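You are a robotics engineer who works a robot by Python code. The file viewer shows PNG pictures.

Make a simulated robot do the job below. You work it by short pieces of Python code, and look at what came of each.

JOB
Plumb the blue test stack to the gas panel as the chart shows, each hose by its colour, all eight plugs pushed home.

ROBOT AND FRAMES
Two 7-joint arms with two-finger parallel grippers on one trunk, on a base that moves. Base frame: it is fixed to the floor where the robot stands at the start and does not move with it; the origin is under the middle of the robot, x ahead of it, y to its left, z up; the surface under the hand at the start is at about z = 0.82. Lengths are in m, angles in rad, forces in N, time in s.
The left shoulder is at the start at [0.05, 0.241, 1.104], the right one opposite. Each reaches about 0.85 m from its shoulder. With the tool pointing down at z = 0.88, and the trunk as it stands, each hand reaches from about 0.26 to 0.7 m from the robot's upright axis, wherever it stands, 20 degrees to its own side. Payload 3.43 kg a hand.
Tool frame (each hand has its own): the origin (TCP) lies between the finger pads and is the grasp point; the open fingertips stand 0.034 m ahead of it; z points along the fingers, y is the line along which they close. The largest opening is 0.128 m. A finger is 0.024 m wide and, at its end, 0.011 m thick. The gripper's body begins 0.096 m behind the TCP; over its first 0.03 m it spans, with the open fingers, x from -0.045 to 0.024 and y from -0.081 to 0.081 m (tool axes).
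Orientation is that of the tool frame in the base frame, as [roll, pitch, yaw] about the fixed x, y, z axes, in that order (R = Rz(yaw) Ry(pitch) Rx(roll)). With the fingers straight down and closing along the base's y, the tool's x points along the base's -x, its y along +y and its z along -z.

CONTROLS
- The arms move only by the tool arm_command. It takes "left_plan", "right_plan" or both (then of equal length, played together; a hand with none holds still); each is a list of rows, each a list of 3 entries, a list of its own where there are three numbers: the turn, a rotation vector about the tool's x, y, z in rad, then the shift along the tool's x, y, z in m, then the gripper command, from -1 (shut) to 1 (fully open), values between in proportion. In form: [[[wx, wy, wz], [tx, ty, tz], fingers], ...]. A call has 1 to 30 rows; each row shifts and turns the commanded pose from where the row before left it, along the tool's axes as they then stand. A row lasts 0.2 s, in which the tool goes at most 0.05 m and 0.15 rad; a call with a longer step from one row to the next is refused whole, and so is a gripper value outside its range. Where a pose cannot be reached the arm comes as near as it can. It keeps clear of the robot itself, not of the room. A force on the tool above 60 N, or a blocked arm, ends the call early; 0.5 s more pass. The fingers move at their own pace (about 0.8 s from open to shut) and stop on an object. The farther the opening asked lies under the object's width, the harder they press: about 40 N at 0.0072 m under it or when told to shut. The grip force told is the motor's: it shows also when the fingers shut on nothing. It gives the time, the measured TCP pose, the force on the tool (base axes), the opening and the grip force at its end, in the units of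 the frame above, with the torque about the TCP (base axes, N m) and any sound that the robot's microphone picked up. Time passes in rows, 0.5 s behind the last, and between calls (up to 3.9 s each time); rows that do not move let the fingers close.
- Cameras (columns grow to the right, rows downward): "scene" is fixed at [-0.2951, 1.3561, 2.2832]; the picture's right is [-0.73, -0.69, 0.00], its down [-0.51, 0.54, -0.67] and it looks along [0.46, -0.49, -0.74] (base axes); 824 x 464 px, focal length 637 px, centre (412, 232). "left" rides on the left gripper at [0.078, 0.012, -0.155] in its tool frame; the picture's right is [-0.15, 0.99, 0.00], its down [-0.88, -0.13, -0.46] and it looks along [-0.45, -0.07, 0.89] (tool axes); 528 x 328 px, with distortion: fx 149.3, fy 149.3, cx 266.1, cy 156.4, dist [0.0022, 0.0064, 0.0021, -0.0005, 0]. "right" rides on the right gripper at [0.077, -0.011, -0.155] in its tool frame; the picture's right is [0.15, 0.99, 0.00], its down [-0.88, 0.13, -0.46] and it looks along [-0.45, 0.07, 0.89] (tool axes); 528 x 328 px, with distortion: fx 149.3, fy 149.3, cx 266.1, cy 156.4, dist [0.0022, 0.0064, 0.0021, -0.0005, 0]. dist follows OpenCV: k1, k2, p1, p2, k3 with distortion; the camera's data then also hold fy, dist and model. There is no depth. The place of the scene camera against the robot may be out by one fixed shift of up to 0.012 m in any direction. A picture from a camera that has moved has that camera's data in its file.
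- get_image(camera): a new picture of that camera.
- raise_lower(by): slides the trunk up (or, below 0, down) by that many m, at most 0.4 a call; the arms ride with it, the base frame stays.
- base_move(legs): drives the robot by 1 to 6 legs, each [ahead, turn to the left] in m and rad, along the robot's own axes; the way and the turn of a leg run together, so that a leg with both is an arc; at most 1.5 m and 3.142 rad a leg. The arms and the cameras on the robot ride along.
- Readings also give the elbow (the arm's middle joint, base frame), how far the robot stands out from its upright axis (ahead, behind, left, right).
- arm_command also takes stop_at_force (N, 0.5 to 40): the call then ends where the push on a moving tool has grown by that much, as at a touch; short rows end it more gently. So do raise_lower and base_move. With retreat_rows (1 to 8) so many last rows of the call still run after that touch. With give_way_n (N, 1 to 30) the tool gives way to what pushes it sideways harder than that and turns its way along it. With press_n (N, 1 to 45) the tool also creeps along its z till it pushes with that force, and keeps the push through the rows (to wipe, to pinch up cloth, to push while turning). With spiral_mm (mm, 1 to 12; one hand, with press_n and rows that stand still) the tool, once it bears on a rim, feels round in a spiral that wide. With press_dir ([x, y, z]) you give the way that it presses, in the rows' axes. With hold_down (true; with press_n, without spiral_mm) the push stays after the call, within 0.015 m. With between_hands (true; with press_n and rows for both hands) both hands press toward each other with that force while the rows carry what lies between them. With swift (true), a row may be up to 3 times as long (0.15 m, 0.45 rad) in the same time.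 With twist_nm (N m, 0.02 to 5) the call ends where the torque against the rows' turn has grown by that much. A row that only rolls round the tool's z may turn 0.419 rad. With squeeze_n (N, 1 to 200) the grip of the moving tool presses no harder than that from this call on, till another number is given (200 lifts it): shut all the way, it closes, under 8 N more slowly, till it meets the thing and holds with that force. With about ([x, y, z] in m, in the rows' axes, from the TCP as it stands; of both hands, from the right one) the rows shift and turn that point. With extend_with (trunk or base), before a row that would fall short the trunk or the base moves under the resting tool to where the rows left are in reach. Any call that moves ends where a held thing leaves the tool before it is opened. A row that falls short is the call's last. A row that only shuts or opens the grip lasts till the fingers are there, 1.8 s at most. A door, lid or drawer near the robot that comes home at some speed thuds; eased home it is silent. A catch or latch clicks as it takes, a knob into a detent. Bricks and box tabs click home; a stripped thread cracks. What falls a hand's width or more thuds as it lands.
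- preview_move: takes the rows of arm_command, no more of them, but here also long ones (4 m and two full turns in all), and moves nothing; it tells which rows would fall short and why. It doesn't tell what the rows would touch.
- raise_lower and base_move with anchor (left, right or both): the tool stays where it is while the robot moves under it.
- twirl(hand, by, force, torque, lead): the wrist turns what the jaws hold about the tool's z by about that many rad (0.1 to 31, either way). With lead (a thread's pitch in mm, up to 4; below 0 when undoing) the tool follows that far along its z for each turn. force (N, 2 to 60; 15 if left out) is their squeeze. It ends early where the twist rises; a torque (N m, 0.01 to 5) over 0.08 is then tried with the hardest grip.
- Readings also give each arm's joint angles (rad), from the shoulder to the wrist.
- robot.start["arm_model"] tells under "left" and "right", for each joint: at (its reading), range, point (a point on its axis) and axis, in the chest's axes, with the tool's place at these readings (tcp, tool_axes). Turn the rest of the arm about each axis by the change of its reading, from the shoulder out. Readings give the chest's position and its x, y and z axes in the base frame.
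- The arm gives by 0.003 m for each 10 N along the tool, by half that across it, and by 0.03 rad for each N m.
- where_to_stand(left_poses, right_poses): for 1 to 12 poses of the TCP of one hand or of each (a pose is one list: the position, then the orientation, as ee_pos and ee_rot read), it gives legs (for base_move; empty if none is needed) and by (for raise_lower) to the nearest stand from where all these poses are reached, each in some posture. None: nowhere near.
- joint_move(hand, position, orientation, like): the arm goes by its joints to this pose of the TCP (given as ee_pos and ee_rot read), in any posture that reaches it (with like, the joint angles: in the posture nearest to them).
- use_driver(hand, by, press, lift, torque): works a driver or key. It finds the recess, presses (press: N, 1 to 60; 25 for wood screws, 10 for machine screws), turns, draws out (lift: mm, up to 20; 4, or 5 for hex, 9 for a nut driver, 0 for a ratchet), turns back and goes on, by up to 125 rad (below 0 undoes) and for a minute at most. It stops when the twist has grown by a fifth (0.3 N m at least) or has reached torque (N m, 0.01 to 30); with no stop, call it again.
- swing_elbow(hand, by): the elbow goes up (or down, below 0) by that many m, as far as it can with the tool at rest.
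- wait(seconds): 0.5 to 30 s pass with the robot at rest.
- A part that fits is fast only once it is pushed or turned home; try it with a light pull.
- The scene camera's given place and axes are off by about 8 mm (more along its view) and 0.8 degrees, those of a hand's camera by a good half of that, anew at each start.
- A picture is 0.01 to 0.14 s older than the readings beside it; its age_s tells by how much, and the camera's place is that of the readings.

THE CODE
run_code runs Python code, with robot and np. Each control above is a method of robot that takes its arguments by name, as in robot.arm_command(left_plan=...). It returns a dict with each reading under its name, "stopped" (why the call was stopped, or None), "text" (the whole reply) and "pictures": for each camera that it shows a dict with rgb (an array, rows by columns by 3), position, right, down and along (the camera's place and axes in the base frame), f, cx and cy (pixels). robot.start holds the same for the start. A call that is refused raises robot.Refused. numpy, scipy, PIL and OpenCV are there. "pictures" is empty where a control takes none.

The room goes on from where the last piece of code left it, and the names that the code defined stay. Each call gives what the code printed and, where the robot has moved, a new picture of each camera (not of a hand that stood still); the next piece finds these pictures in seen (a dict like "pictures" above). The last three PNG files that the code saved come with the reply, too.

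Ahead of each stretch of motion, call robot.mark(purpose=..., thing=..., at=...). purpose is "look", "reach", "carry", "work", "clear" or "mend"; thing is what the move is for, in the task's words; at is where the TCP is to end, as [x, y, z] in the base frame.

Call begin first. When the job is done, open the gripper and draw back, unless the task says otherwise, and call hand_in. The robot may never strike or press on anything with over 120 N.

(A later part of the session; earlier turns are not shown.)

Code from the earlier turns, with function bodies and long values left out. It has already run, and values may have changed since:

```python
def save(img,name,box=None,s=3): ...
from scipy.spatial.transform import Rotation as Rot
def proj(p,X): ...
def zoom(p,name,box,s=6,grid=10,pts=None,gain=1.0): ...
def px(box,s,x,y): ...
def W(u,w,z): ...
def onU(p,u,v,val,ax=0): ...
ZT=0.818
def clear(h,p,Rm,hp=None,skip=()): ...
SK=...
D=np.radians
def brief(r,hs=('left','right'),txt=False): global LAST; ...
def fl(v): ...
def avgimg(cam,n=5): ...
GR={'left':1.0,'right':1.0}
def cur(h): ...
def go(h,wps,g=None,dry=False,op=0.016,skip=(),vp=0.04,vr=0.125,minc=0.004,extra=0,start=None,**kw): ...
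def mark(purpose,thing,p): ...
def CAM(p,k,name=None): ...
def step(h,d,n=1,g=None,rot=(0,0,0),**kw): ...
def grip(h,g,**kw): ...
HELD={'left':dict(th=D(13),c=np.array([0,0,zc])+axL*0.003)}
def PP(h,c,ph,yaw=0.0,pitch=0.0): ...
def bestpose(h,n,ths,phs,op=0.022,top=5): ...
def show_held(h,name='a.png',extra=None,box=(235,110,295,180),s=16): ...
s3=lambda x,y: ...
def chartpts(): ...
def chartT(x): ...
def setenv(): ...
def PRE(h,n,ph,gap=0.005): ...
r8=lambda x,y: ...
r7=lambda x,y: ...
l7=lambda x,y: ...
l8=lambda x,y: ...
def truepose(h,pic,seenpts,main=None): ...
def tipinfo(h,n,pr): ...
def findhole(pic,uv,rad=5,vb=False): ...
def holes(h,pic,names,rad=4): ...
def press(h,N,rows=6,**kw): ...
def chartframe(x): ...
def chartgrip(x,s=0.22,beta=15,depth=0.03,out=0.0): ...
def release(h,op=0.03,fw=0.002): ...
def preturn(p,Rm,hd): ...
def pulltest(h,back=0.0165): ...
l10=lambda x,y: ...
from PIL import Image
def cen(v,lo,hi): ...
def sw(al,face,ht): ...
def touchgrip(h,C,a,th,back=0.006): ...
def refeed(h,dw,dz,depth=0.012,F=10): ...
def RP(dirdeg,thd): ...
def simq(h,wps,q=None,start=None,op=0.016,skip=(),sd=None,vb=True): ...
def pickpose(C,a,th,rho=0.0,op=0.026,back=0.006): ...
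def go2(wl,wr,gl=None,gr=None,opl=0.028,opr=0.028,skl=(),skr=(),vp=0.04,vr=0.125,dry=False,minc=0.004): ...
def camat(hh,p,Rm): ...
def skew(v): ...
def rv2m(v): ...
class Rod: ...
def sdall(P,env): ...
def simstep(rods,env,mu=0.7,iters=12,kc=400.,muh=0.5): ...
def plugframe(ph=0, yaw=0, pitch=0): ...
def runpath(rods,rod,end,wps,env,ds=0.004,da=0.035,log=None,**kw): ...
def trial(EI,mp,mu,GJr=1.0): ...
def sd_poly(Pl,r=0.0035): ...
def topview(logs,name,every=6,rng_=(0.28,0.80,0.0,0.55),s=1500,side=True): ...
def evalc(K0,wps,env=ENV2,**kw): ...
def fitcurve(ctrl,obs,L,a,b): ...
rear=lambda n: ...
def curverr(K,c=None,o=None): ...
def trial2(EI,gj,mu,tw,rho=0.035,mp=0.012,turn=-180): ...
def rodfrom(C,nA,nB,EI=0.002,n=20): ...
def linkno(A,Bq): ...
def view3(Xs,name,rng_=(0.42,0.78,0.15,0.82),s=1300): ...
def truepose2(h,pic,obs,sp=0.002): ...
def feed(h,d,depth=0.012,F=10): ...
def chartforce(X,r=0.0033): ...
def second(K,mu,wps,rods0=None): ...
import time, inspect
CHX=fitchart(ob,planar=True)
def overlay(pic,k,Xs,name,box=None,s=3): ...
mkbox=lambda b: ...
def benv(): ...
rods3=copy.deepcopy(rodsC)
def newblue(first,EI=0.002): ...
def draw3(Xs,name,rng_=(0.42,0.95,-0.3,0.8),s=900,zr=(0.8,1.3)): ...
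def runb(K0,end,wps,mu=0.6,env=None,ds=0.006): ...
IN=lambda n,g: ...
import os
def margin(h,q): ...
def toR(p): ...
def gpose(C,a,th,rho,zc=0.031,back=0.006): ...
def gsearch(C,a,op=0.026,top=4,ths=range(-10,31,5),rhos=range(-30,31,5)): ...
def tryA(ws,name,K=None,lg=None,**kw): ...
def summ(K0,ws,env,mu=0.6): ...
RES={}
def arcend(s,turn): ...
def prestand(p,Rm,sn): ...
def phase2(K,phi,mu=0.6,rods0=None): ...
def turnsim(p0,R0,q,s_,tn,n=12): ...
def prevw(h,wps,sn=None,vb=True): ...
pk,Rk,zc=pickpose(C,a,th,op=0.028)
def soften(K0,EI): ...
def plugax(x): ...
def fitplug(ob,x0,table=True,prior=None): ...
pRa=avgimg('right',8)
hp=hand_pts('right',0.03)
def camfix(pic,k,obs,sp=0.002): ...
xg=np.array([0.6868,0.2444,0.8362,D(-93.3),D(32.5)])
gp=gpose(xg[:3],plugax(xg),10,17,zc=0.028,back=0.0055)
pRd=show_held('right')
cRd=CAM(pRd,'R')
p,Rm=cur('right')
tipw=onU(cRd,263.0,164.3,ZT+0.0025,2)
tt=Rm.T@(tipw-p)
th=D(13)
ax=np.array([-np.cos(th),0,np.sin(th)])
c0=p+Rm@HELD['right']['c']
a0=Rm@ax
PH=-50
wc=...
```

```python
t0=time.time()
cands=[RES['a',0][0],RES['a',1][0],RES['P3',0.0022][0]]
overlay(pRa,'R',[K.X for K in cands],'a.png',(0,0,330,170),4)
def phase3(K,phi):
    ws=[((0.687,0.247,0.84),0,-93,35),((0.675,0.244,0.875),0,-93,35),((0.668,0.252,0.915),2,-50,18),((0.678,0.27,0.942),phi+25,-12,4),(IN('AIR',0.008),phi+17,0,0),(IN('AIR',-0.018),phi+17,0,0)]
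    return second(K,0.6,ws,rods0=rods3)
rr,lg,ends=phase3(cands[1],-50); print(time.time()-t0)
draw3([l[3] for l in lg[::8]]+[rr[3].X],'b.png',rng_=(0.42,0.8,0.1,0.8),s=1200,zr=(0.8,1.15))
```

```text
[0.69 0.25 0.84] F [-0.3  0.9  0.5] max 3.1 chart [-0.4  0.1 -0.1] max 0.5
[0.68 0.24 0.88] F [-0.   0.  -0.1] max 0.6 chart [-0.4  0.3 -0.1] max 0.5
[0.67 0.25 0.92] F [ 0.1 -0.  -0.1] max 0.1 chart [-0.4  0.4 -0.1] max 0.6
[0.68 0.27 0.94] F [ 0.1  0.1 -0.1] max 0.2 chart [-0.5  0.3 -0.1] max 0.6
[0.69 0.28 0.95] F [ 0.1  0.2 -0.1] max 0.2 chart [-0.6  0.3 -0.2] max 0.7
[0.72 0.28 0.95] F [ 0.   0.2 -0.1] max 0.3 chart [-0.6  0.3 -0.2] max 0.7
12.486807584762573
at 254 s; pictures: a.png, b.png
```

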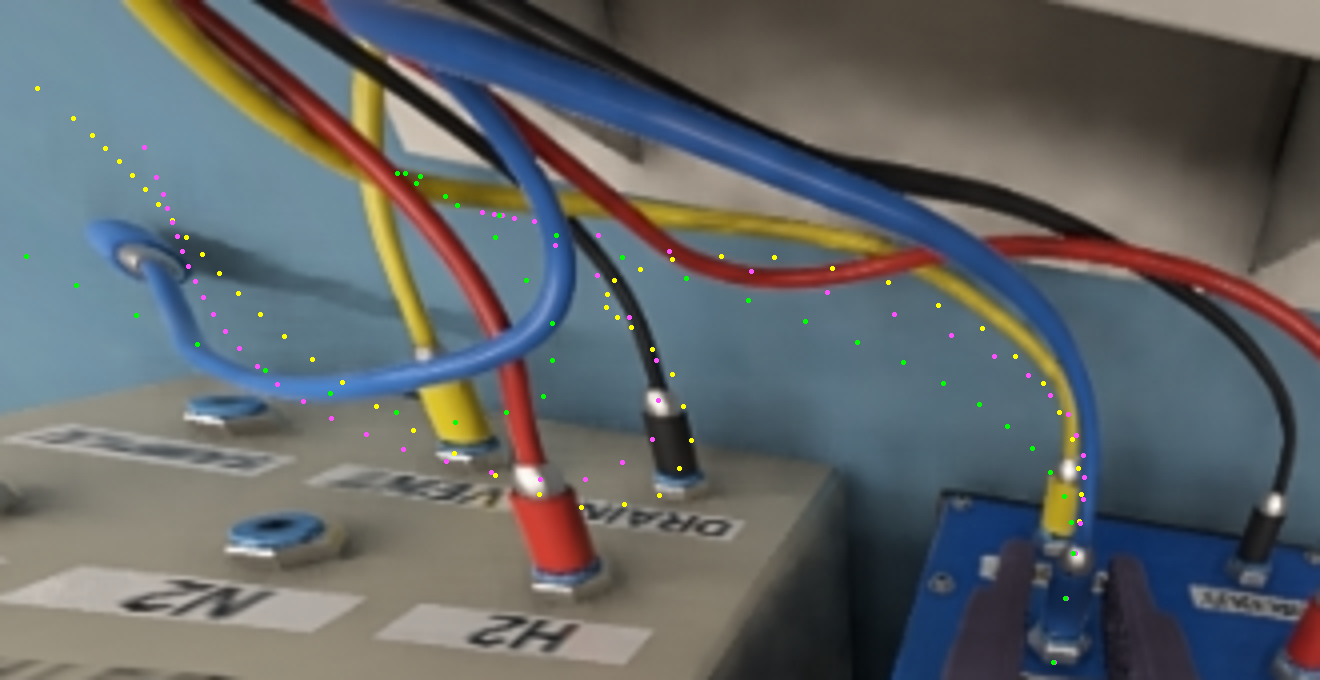

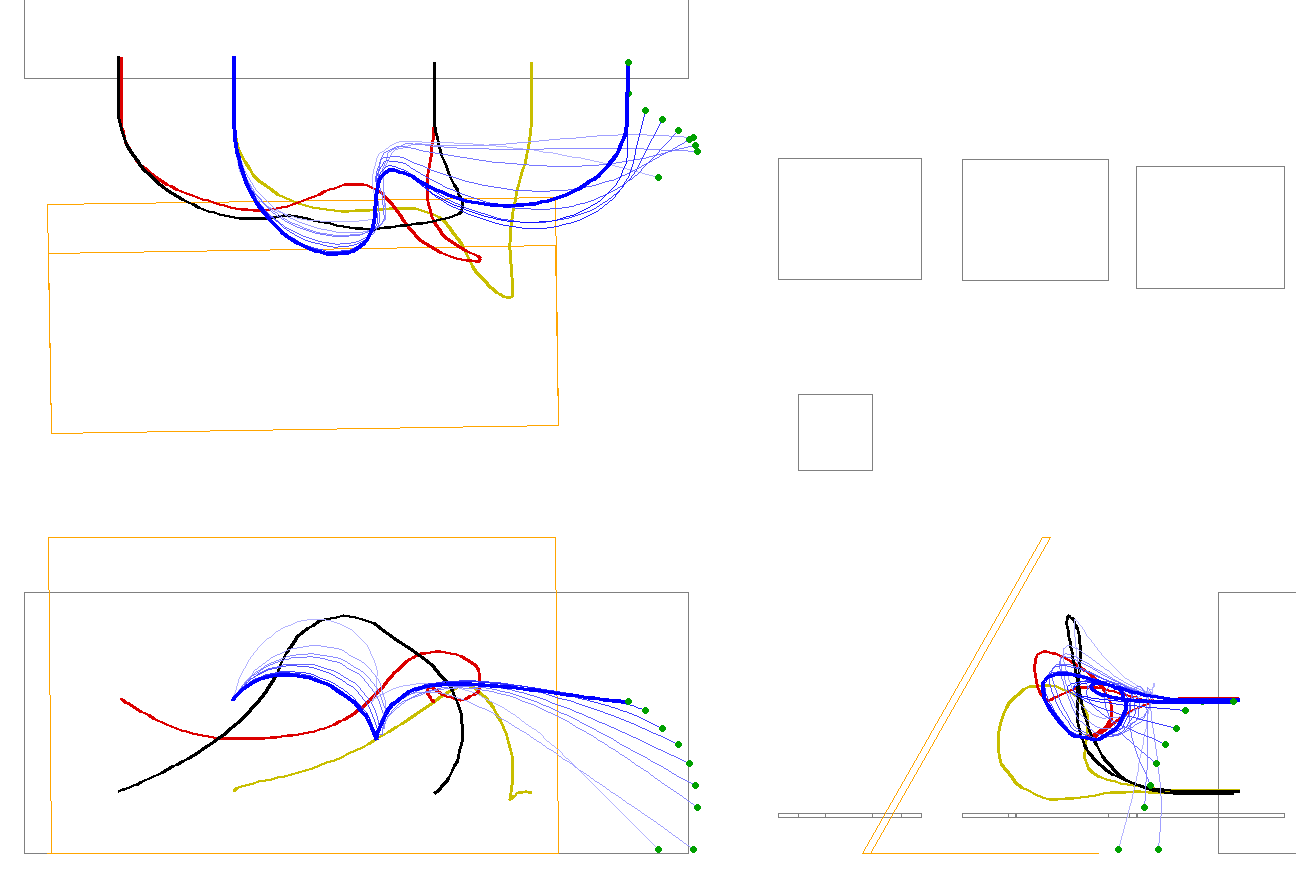

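```python
pp,Rp=PRE('right','AIR',PH,0.011); pp=pp-Rp[:,2]*0.003+[0,0.002,0]
wc=[(p+[-0.012,-0.004,0.035],Rm),PP('right',(0.668,0.248,0.915),-25,-50,18),PP('right',(0.677,0.268,0.942),-44,-12,4),(pp,Rp)]
mark('carry','blue hose plug to panel AIR',pp)
r=go('right',wc,skip=[('fing','table')],vp=0.025,vr=0.11)
pR=show_held('right',extra=[SK['AIR']],box=(235,120,295,195),s=13)
cR=CAM(pR,'R'); pts=[SK[n] for n in ('N2','SAMPLE')]+[SK[n]-[0.029,0,0] for n in ('H2','DRAIN','VENT')]
uv=proj(cR,np.array([W(*p_) for p_ in pts])); print(np.round(uv,1))
zoom(pR,'c.png',(190,80,370,190),8,pts=uv,gain=1.2)
pS=avgimg('scene',10); cS=CAM(pS,'S'); p,Rm=cur('right'); tip=p+Rm@(HELD['right']['c']+ax*0.031)
zoom(pS,'b.png',(372,185,422,225),22,gain=1.2,pts=proj(cS,np.array([W(*SK['AIR']),W(*tip)])))
```

```text
n 19 hand (0.0253, 'fing', 'socks', 0) arm (0.113, 'house', 0) ikerr 0.0001 q [ 1.36  1.53 -1.6   1.86  2.23 -0.67  0.39] el [ 0.39 -0.1   1.18]
| right joints allow a turn about the tool's z of: [2.618, -3.316]
t 258.2 stand [0.1124 0.3841 0.38   1.1889]
right p [0.6781 0.2568 0.9629] F [-0.3  0.1  0.2] M [ 0.    0.02 -0.02] w 0.0143 g 39.4 q [ 1.28  1.52 -1.52  1.86  2.21 -0.67  0.41] el [ 0.392 -0.095  1.181]
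err [-0.8 -0.1 -0.4] mm [ 0.02  0.35 -0.26] deg
[[290.2 149.2]
 [230.8 145.1]
 [315.  124.3]
 [286.7 110.5]
 [263.4 119.1]]
at 258 s; pictures: scene, right, a.png, c.png, b.png
```

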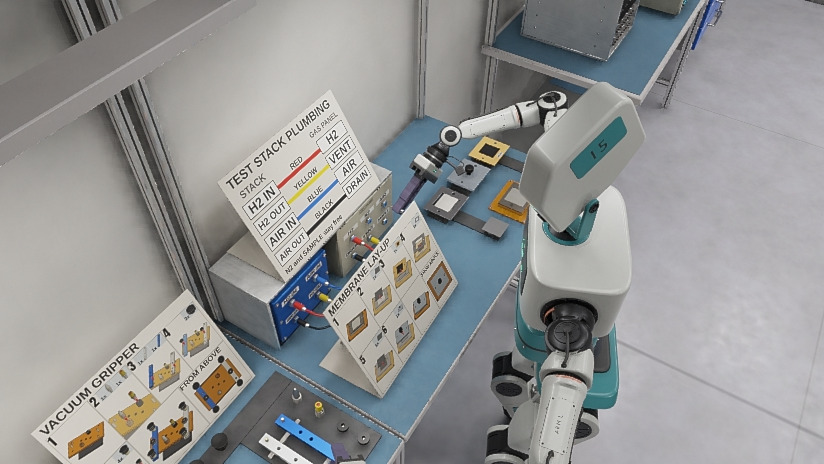

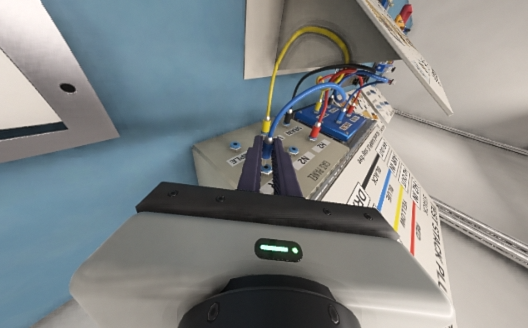

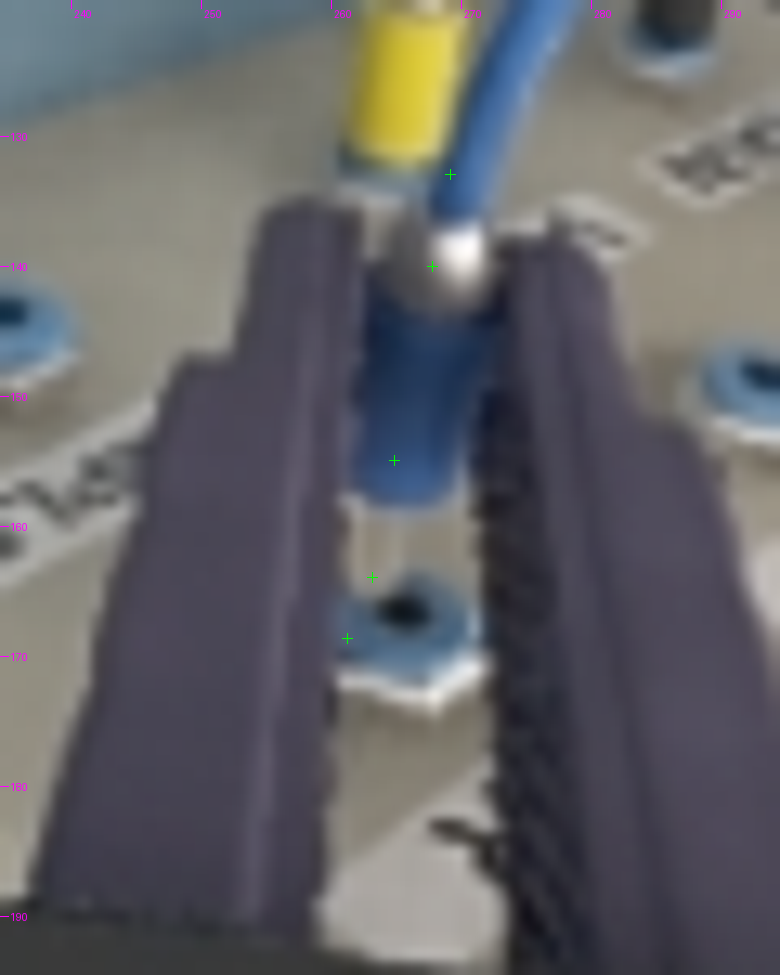

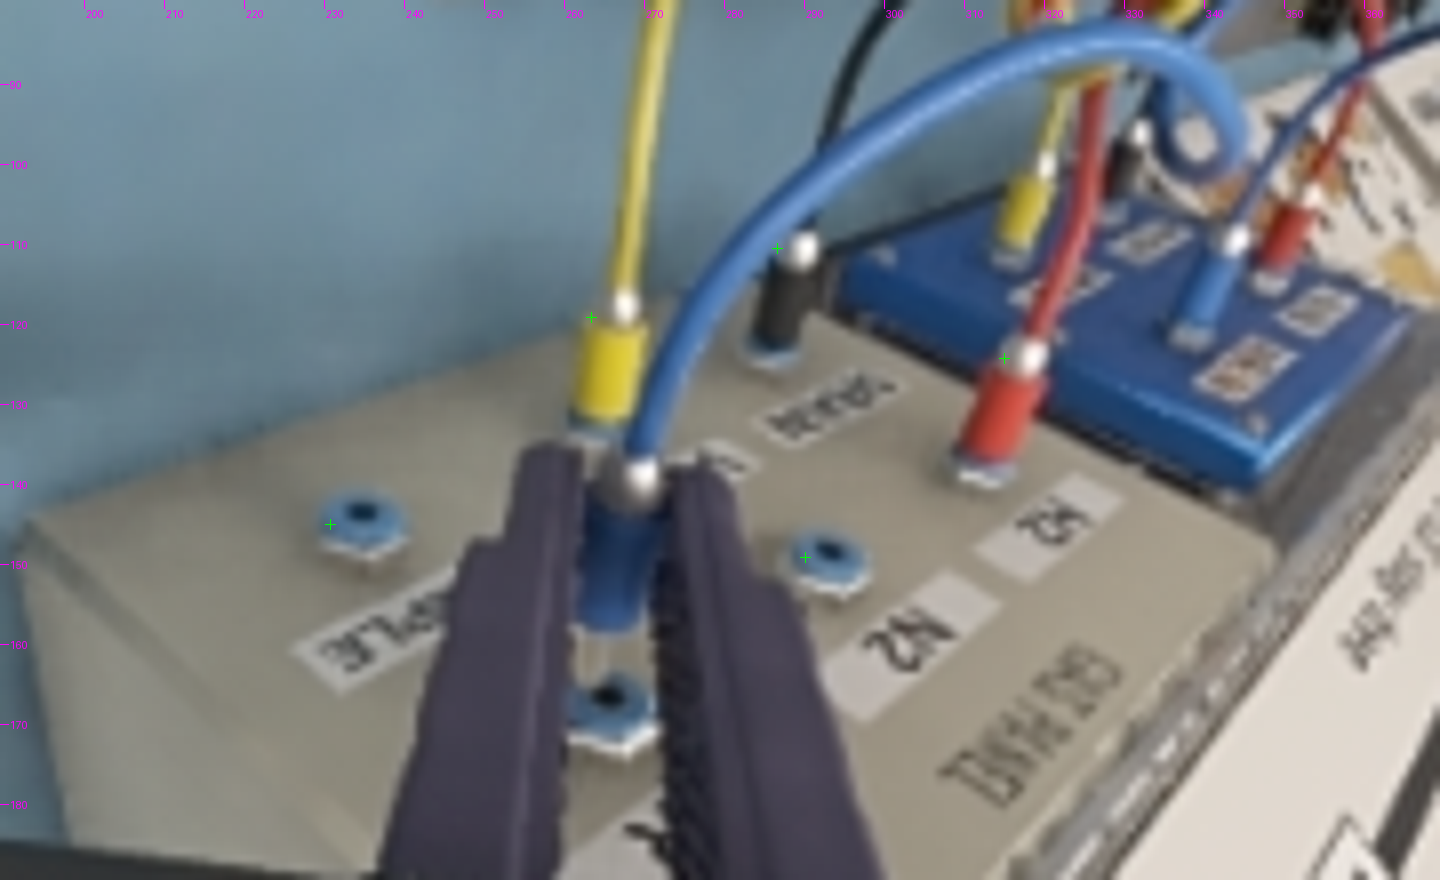

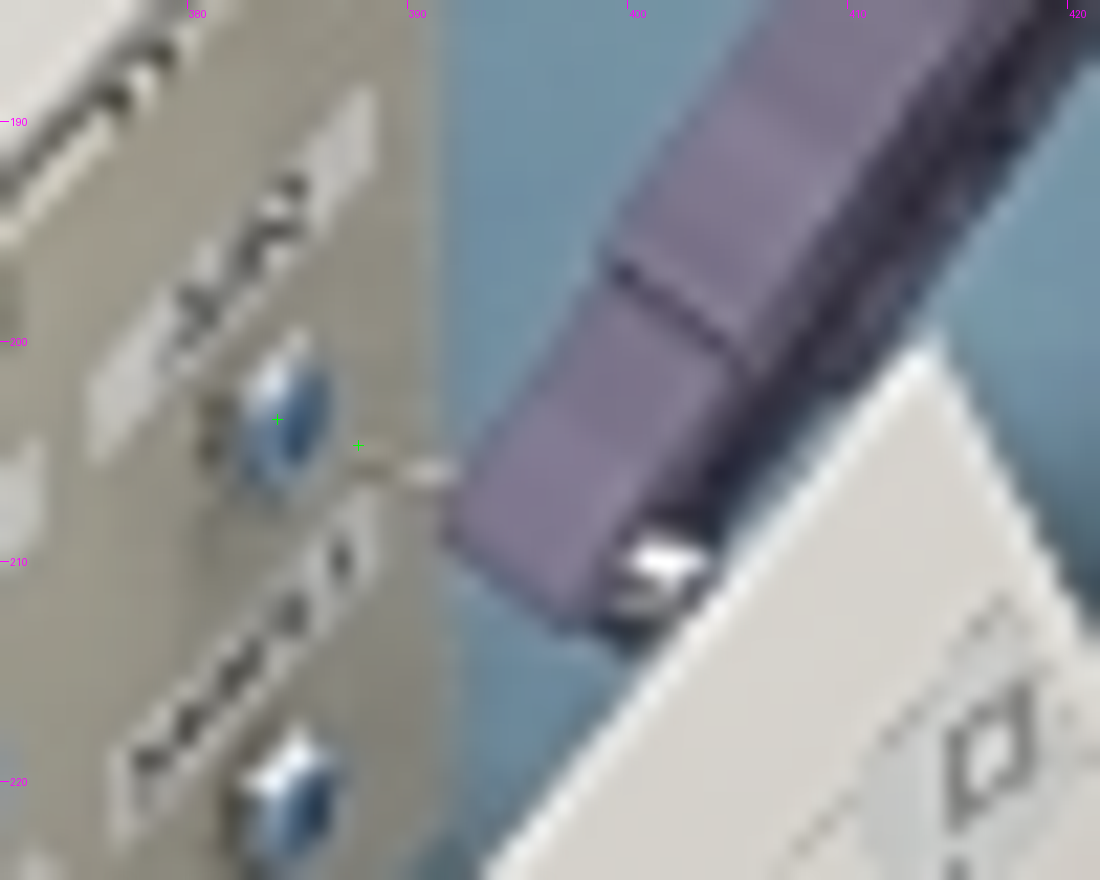

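```python
bA=(235,120,295,195); bC=(190,80,370,190)
obs=[(SK['AIR'],px(bA,13,404,610),0.15),(SK['N2'],px(bC,8,829,551),0.3),(SK['SAMPLE'],px(bC,8,362,512),0.3),(SK['DRAIN']-[0.029,0,0],px(bC,8,800,250),0.8),(SK['H2']-[0.029,0,0],px(bC,8,1025,357),0.8),(SK['VENT']-[0.029,0,0],px(bC,8,620,305),0.8)]
pr=truepose2('right',pR,obs); d=tipinfo('right','AIR',pr); Rm=cur('right')[1]
print('tool y',np.round(Rm[:,1],2),'tool -z',np.round(-Rm[:,2],2))
pS=avgimg('scene',20)
zoom(pS,'a.png',(379,197,397,212),55,gain=1.0)
g=pS['rgb'].astype(float); print(np.arange(382,394))
for y in range(200,211): print(y,np.round(g[y,382:394].mean(1)).astype(int))
zoom(avgimg('right',10),'b.png',(254,150,276,178),34,gain=1.0)
def J_(c,P): 
    return np.stack([(proj(c,W(*(P+e*0.001)))[0]-proj(c,W(*P))[0]) for e in np.eye(3)],1)
JS=J_(cS,SK['AIR']); JR=J_(cR,SK['AIR']); print(np.round(JS,3),np.round(JR,3))
```

```text
cam corr [-6.   3.3 -3.1  1.  -2.4 -2.1] res [-1.1  1.   1.  -1.7  0.7  0.1 -0.  -1.2  0.2 -1.  -0.2  0.6]
socket-tip mm [10.9  7.9 -0.4] axis [ 1.    -0.004 -0.003]
tool y [0.01 0.64 0.77] tool -z [-0.22 -0.75  0.63]
[382 383 384 385 386 387 388 389 390 391 392 393]
200 [123 112 122 168 121 126 126 124 121 126 120 121]
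201 [105 120 182 142 114 120 120 120 119 125 120 120]
202 [111 162 208 116  86 123 119 117 118 122 120 122]
203 [ 82 145 140  86  80 121 122 120 123 128 119 121]
204 [ 85 104 103  67  85 124 116 117 120 124 118 121]
205 [ 86  95 103  64 110 123 132 128 116 122 122 110]
206 [ 98  77 113 110 129 116 103 106 140 165 141 103]
207 [ 90  94  91 120 123 123 149 129 114 112 100 108]
208 [101 101  98 112 121 149 158 130 120 119  96 109]
209 [110 112 116 119 142 120 160 131 119 115  83  99]
210 [108 111 116 138 165  77 159 132 119 123 116  94]
[[-0.287 -0.181 -0.006]
 [-0.125  0.206 -0.24 ]] [[-0.08   0.435  0.458]
 [ 0.443 -0.291  0.355]]
at 258 s; pictures: a.png, b.png
```

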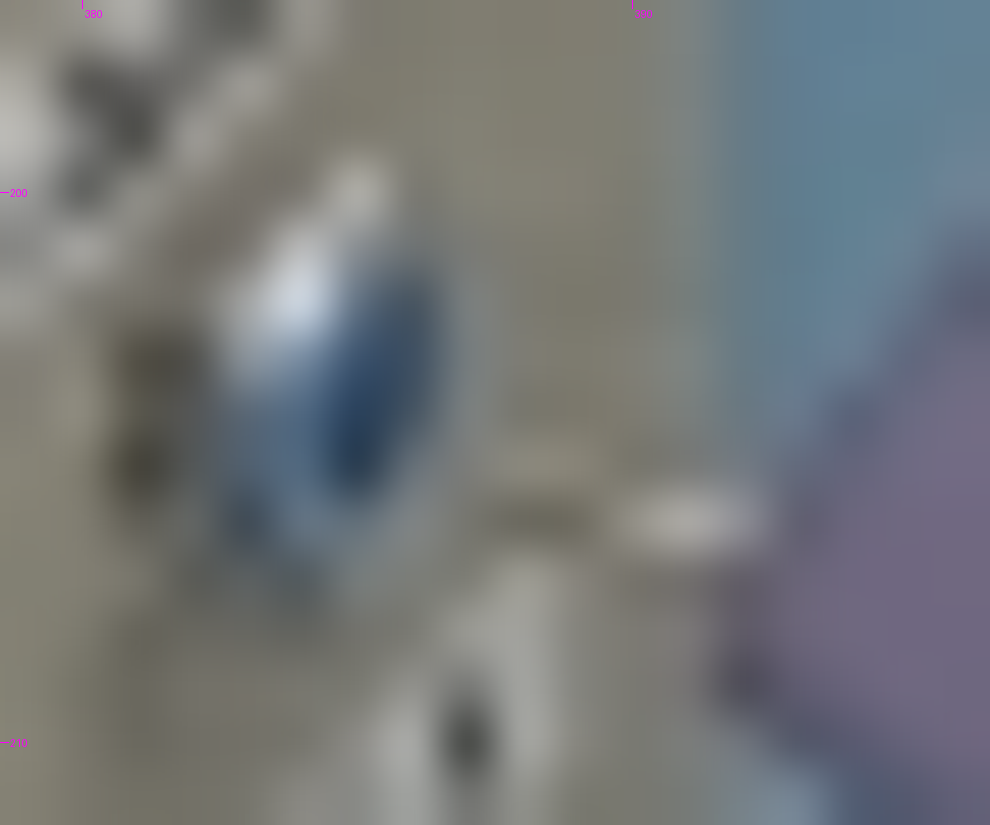

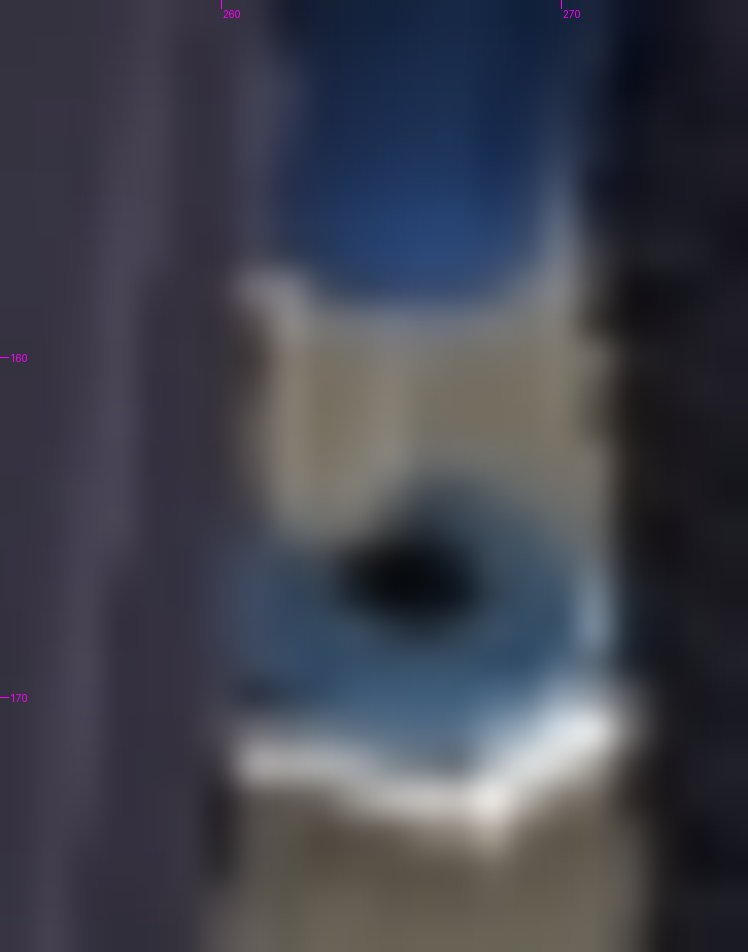

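```python
def onray(du,dpx,J):
    wz=np.linalg.solve(J[:,1:],np.array(dpx)-J[:,0]*du); return np.r_[du,wz]*0.001
d1=onray(3.0,(2.2,2.3),JR); print(d1*1000,(onray(4,(2.2,2.3),JR)-d1)*1000)
truepose2('right',pR,obs,sp=0.01); tipinfo('right','AIR',truepose2('right',pR,obs,sp=0.01))
mark('work','blue hose plug into panel AIR',PRE('right','AIR',PH,-0.018)[0])
pA=cur('right')[0]; r=step('right',d1,2); print('went',np.round((cur('right')[0]-pA)*1000,1))
pR=avgimg('right',10); zoom(pR,'b.png',(254,150,276,178),34,gain=1.0)
zoom(avgimg('scene',12),'a.png',(379,197,397,212),50,gain=1.0)
```

```text
[3.     1.4652 3.9379] [ 1.      0.8041 -0.5902]
cam corr [-7.1  3.6 -4.2  2.4  1.7 -2.6] res [-0.6  0.6  0.5 -1.5  1.1  0.3 -0.3 -0.9 -0.2 -0.7 -0.2  0.8]
cam corr [-7.1  3.6 -4.2  2.4  1.7 -2.6] res [-0.6  0.6  0.5 -1.5  1.1  0.3 -0.3 -0.9 -0.2 -0.7 -0.2  0.8]
socket-tip mm [11.6  8.7 -0.7] axis [ 1.    -0.001 -0.002]
| right joints allow a turn about the tool's z of: [2.618, -3.316]
t 258.9 stand [0.1124 0.384  0.38   1.1889]
right p [0.6815 0.2577 0.968 ] F [ 0.9  0.3 -0.7] M [ 0.02 -0.   -0.02] w 0.0143 g 40.0 q [ 1.28  1.52 -1.51  1.85  2.2  -0.68  0.43] el [ 0.392 -0.097  1.18 ]
went [3.4 0.9 5.1]
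at 259 s; pictures: scene, right, b.png, a.png
```

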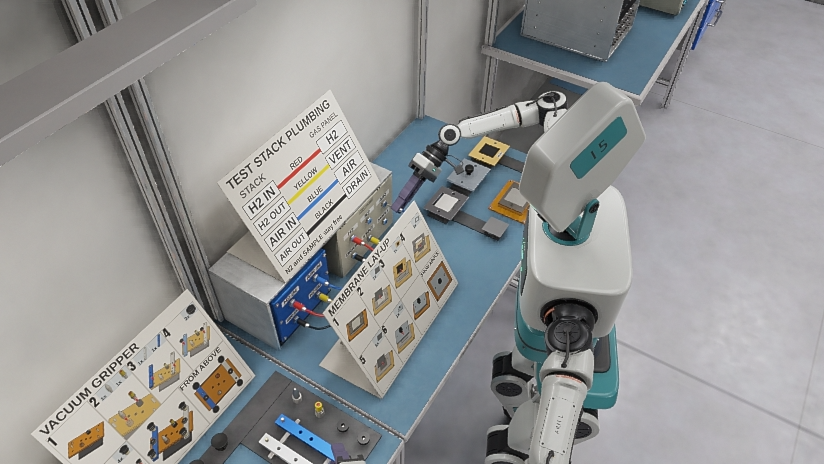

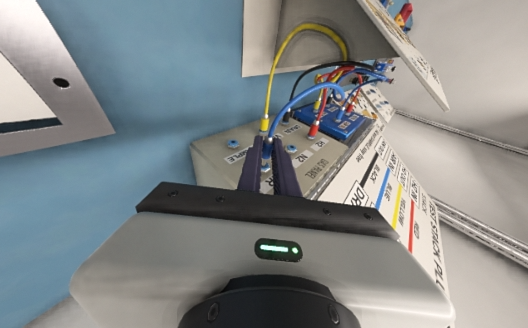

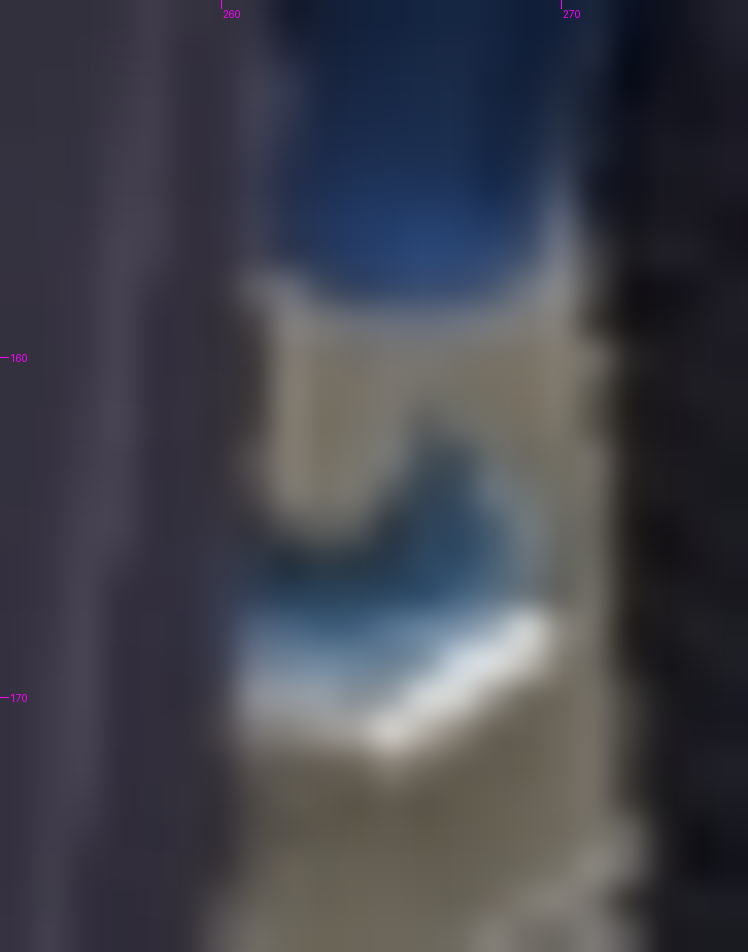

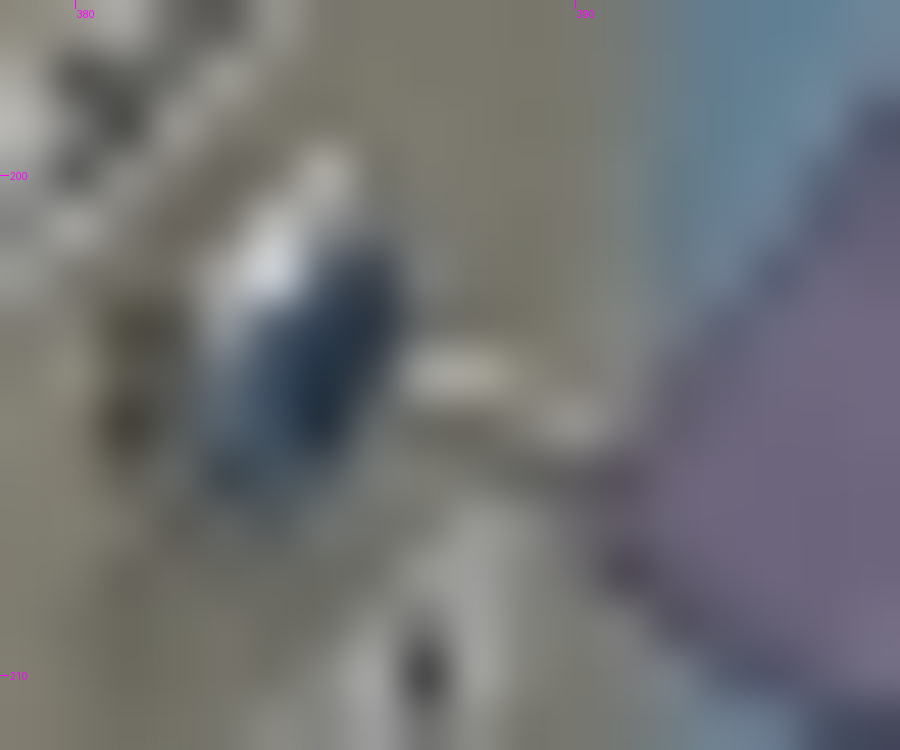

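```python
cR=CAM(pR,'R'); zoom(pR,'c.png',(220,130,310,180),16,gain=1.1)
hh={n:findhole(pR,uv,3) for n,uv in (('N2',(290.6,146.3)),('SAMPLE',(232.6,141.3)))}; print(hh, px(bC,8,829,551), px(bC,8,362,512))
# predicted shifts from the readings alone
pr0=np.array([[290.2,149.2],[230.8,145.1]]); pr1=proj(cR,np.array([W(*SK[n]) for n in ('N2','SAMPLE','AIR')])); print(np.round(pr1,2))
```

```text
{'N2': (np.float64(291.4892933618844), np.float64(146.44646680942185)), 'SAMPLE': (np.float64(232.76460228940417), np.float64(141.40005870267098))} (293.125, 148.375) (234.75, 143.5)
[[288.86 147.28]
 [229.25 142.93]
 [259.42 166.3 ]]
at 259 s; pictures: c.png
```

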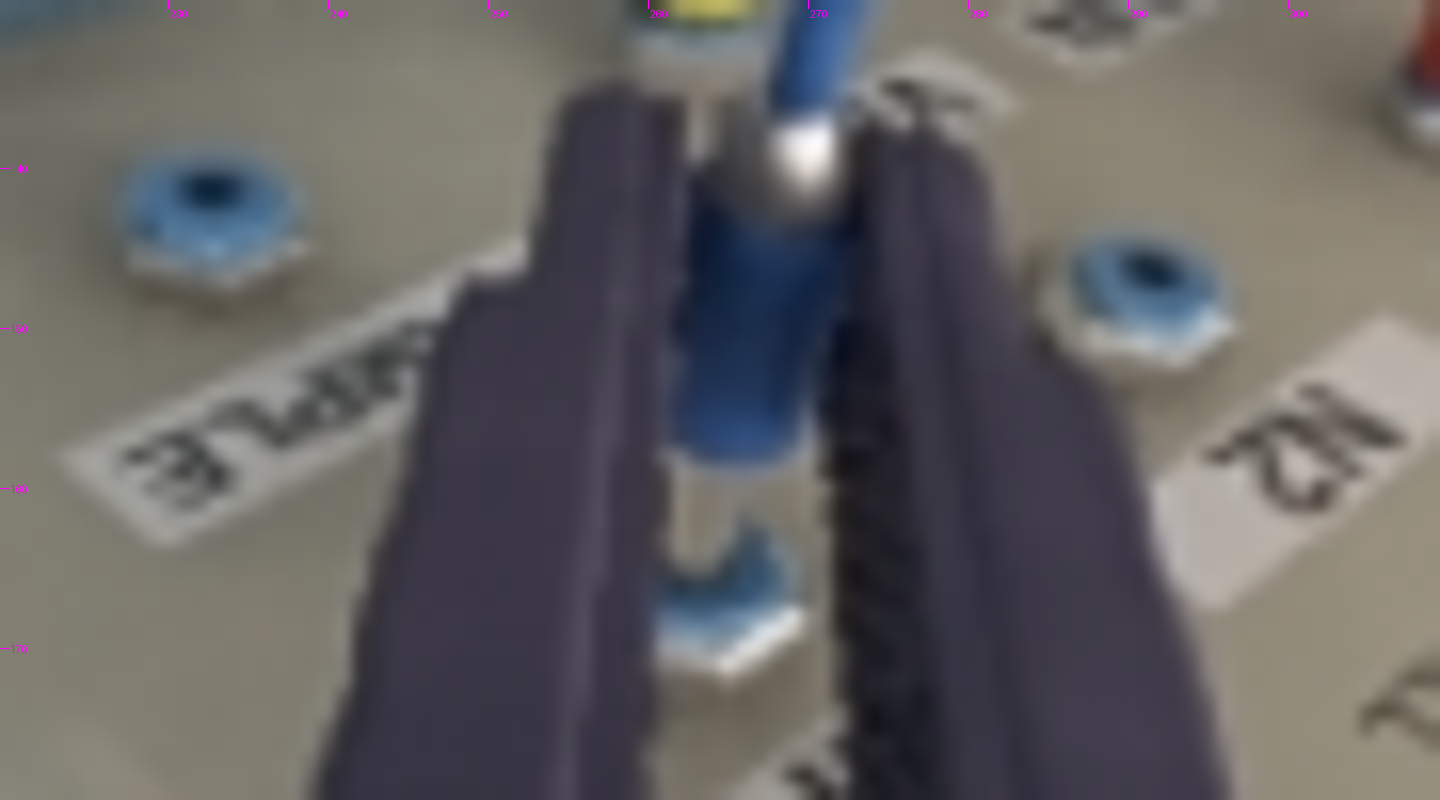

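```python
pB=cur('right')[0]
r=step('right',np.array([1,0.804,-0.59])*0.0085,9,stop_at_force=3.5); print('went',np.round((cur('right')[0]-pB)*1000,1))
pR=avgimg('right',10); zoom(pR,'b.png',(254,150,276,178),30,gain=1.0)
print({n:findhole(pR,uv,3) for n,uv in (('N2',(291.5,146.4)),('SAMPLE',(232.8,141.4)))})
```

```text
STOPPED: stopped in row 6 (right hand): the force on the tool changed by as much as was asked; the commanded pose now lies on the row's line, as far along as the tool got
| right joints allow a turn about the tool's z of: [2.618, -3.316]
| stopped in row 6 (right hand): the force on the tool changed by as much as was asked; the commanded pose now lies on the row's line, as far along as the tool got
t 260.7 stand [0.1124 0.384  0.38   1.1889]
right p [0.6851 0.2611 0.9654] F [ 0.8 -0.7 -0.3] M [ 0.02  0.04 -0.02] w 0.0143 g 39.8 q [ 1.28  1.5  -1.51  1.84  2.2  -0.68  0.43] el [ 0.4   -0.094  1.179]
went [ 3.6  3.4 -2.6]
{'N2': (np.float64(291.81973293768544), np.float64(145.86424332344214)), 'SAMPLE': (np.float64(231.8639036684402), np.float64(140.66423970876505))}
at 261 s; pictures: scene, right, b.png
```

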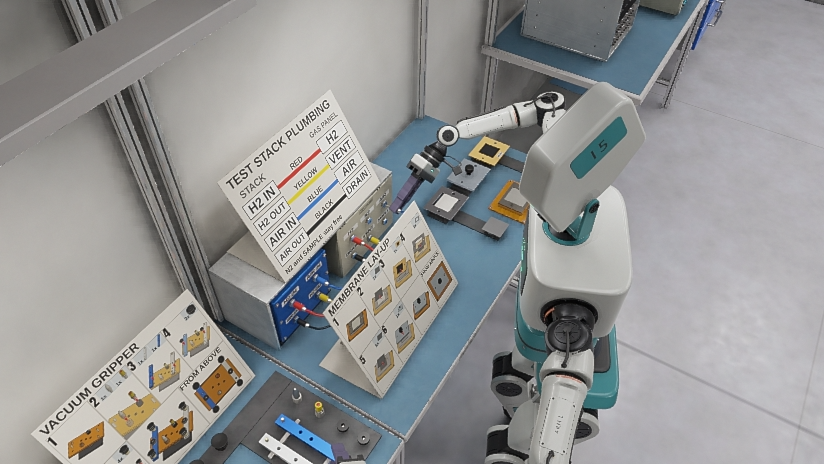

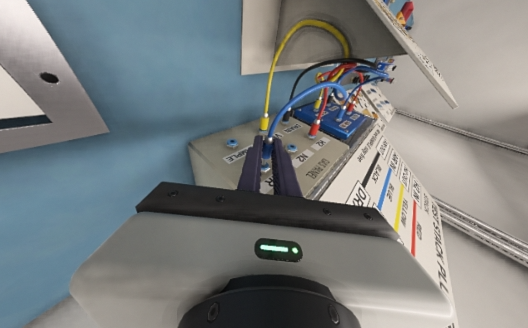

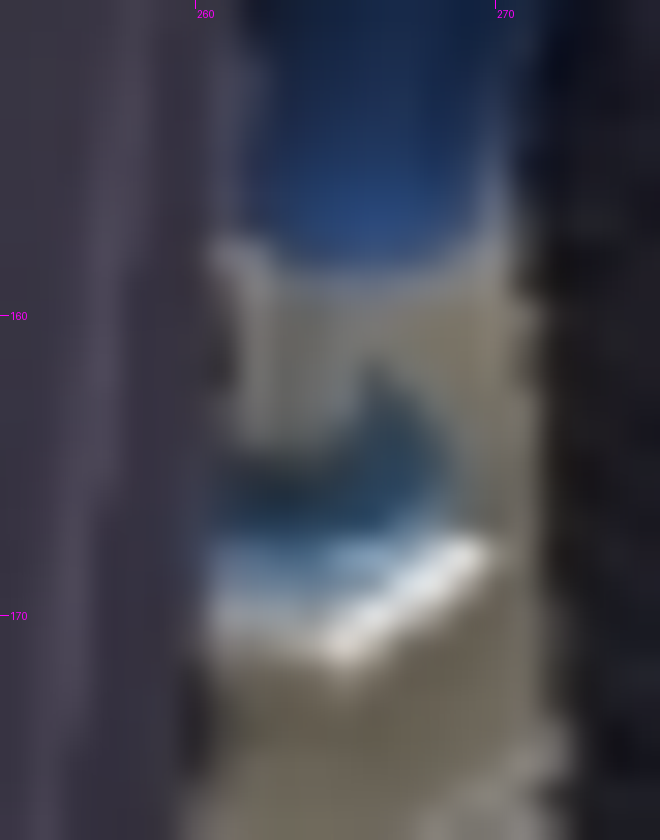

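```python
pB=cur('right')[0]; Rm=cur('right')[1]
v=[np.array([0.001,-0.0003,0.0002])]+[np.array([0.0026,0,0])]*4
r=robot.arm_command(right_plan=[[[0,0,0],fl(Rm.T@x),GR['right']] for x in v],stop_at_force=10); brief(r,('right',))
print('went',np.round((cur('right')[0]-pB)*1000,1))
pR=avgimg('right',8); zoom(pR,'b.png',(245,135,285,180),18,gain=1.2)
```

```text
| right joints allow a turn about the tool's z of: [2.618, -3.316]
t 262.1 stand [0.1119 0.384  0.38   1.1889]
right p [0.695  0.26   0.9652] F [-3.4 -1.   0.2] M [0.01 0.01 0.01] w 0.0143 g 39.7 q [ 1.28  1.48 -1.5   1.79  2.22 -0.7   0.41] el [ 0.405 -0.091  1.178]
went [ 9.9 -1.1 -0.2]
at 262 s; pictures: scene, right, b.png
```

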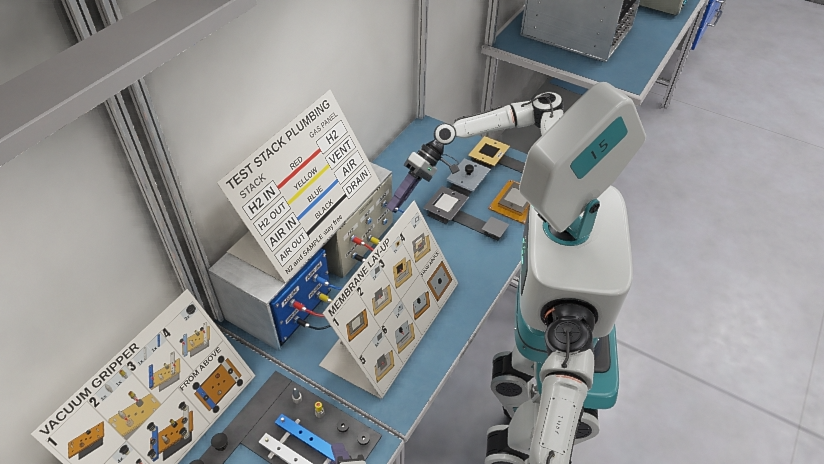

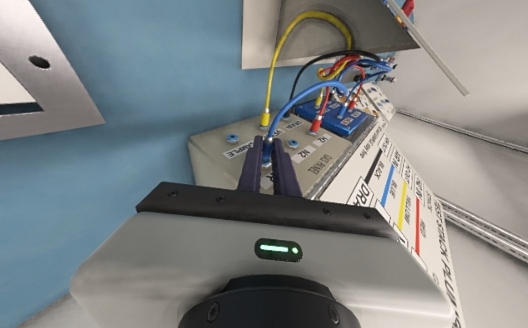

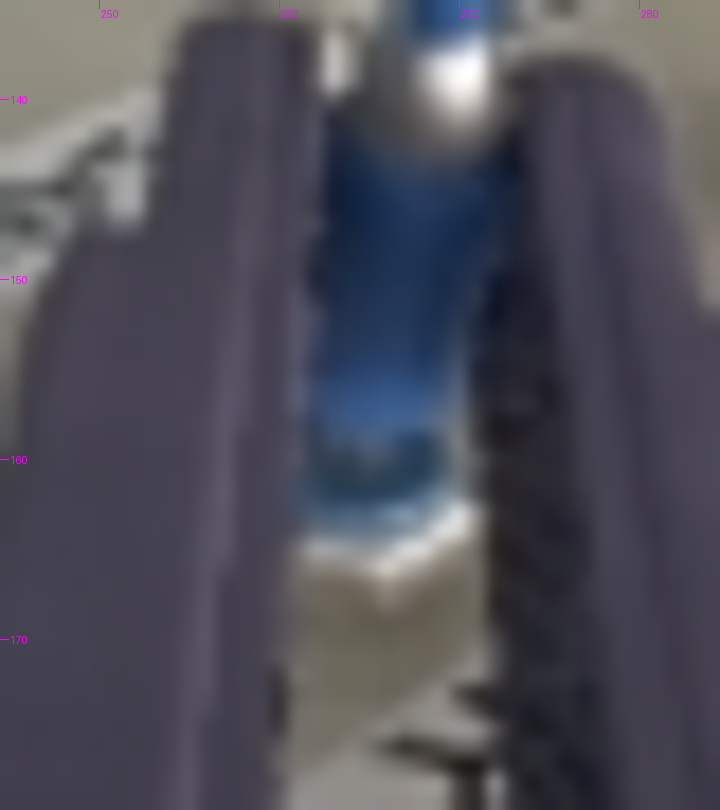

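```python
r=press('right',28); print('total',np.round((cur('right')[0]-pB)*1000,1))
pR=avgimg('right',8); zoom(pR,'a.png',(245,125,285,175),18,gain=1.3)
```

```text
| right joints allow a turn about the tool's z of: [2.618, -3.316]
| heard: snap
t 263.6 stand [0.1085 0.3838 0.38   1.1887]
right p [0.7037 0.261  0.9657] F [-24.6  -5.6   3.4] M [0.03 0.14 0.15] w 0.0143 g 40.4 q [ 1.28  1.44 -1.49  1.72  2.24 -0.75  0.38] el [ 0.413 -0.082  1.174]
went [8.7 1.  0.5]
total [18.6 -0.1  0.3]
at 264 s; pictures: scene, right, a.png
```

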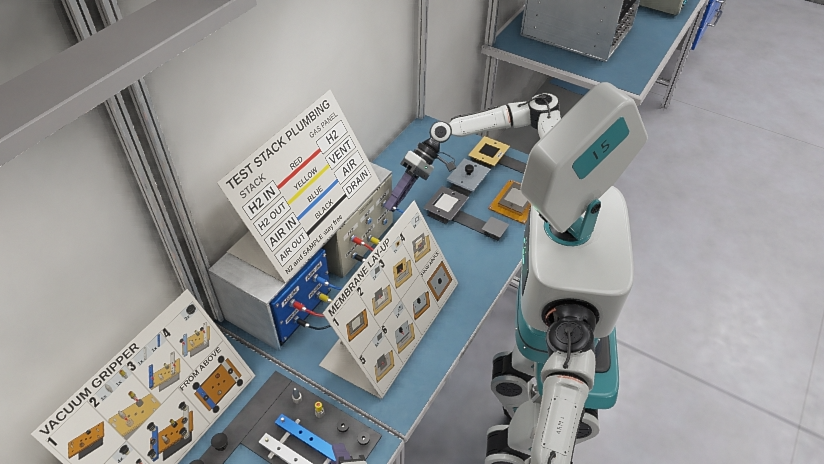

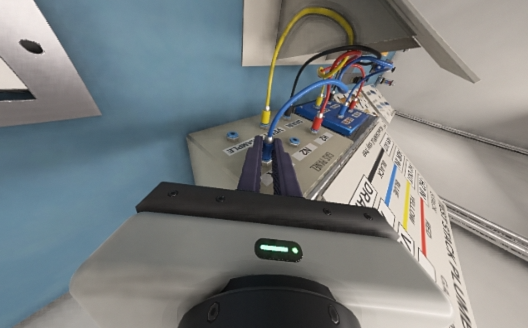

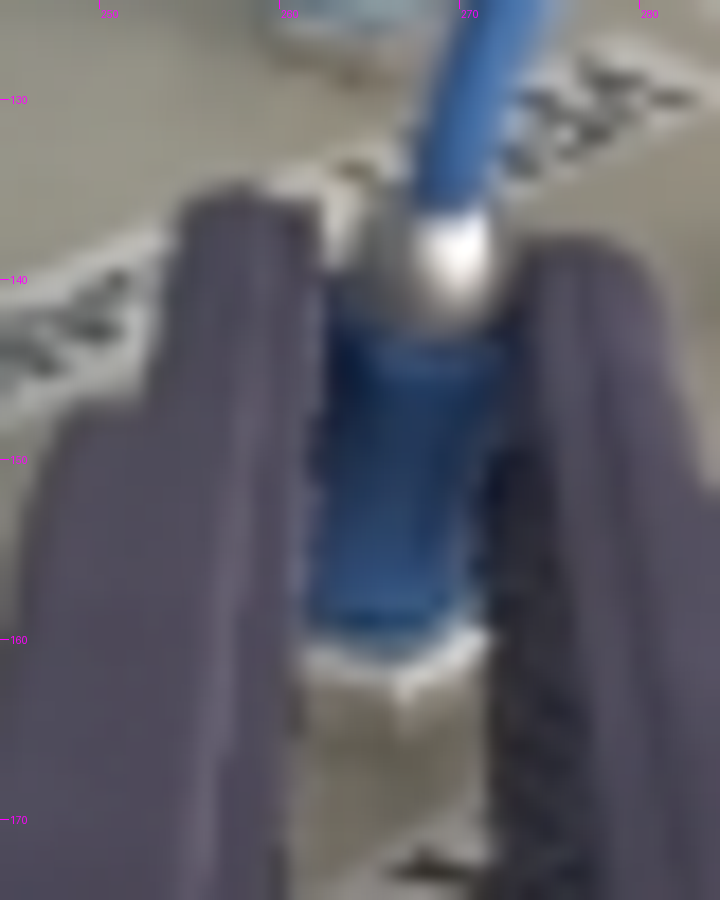

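```python
r=pulltest('right',0.0185)
pR=avgimg('right',8); zoom(pR,'a.png',(245,125,285,175),14,gain=1.3); save(pR['rgb'],'c.png',s=3)
pS=avgimg('scene',10); cS=CAM(pS,'S'); T_=chartT(CHX)
uvc={k:proj(cS,W(*T_(np.array(v))))[0] for k,v in chartpts().items()}; ims=[]; CB={}
for k in ('TR','TL','BR','BL'):
    u,v=[int(round(x)) for x in uvc[k]]; box=(u-15,v-15,u+15,v+15); CB[k]=box
    zoom(pS,'t.png',box,16,pts=[uvc[k]]); ims.append(np.array(Image.open('t.png')))
os.remove('t.png'); Image.fromarray(np.vstack([np.hstack(ims[:2]),np.hstack(ims[2:])])).save('b.png'); print(CB)
```

```text
| right joints allow a turn about the tool's z of: [2.618, -3.316]
t 264.6 stand [0.1135 0.385  0.38   1.1901]
right p [0.7024 0.2607 0.9639] F [ 7.5 -0.2 -2. ] M [-0.06 -0.06 -0.14] w 0.0143 g 40.0 q [ 1.27  1.47 -1.48  1.78  2.21 -0.69  0.42] el [ 0.412 -0.088  1.178]
went [-1.3 -0.3 -1.8]
{'TR': (399, 185, 429, 215), 'TL': (307, 298, 337, 328), 'BR': (443, 268, 473, 298), 'BL': (366, 384, 396, 414)}
at 265 s; pictures: scene, left, a.png, c.png, b.png
```

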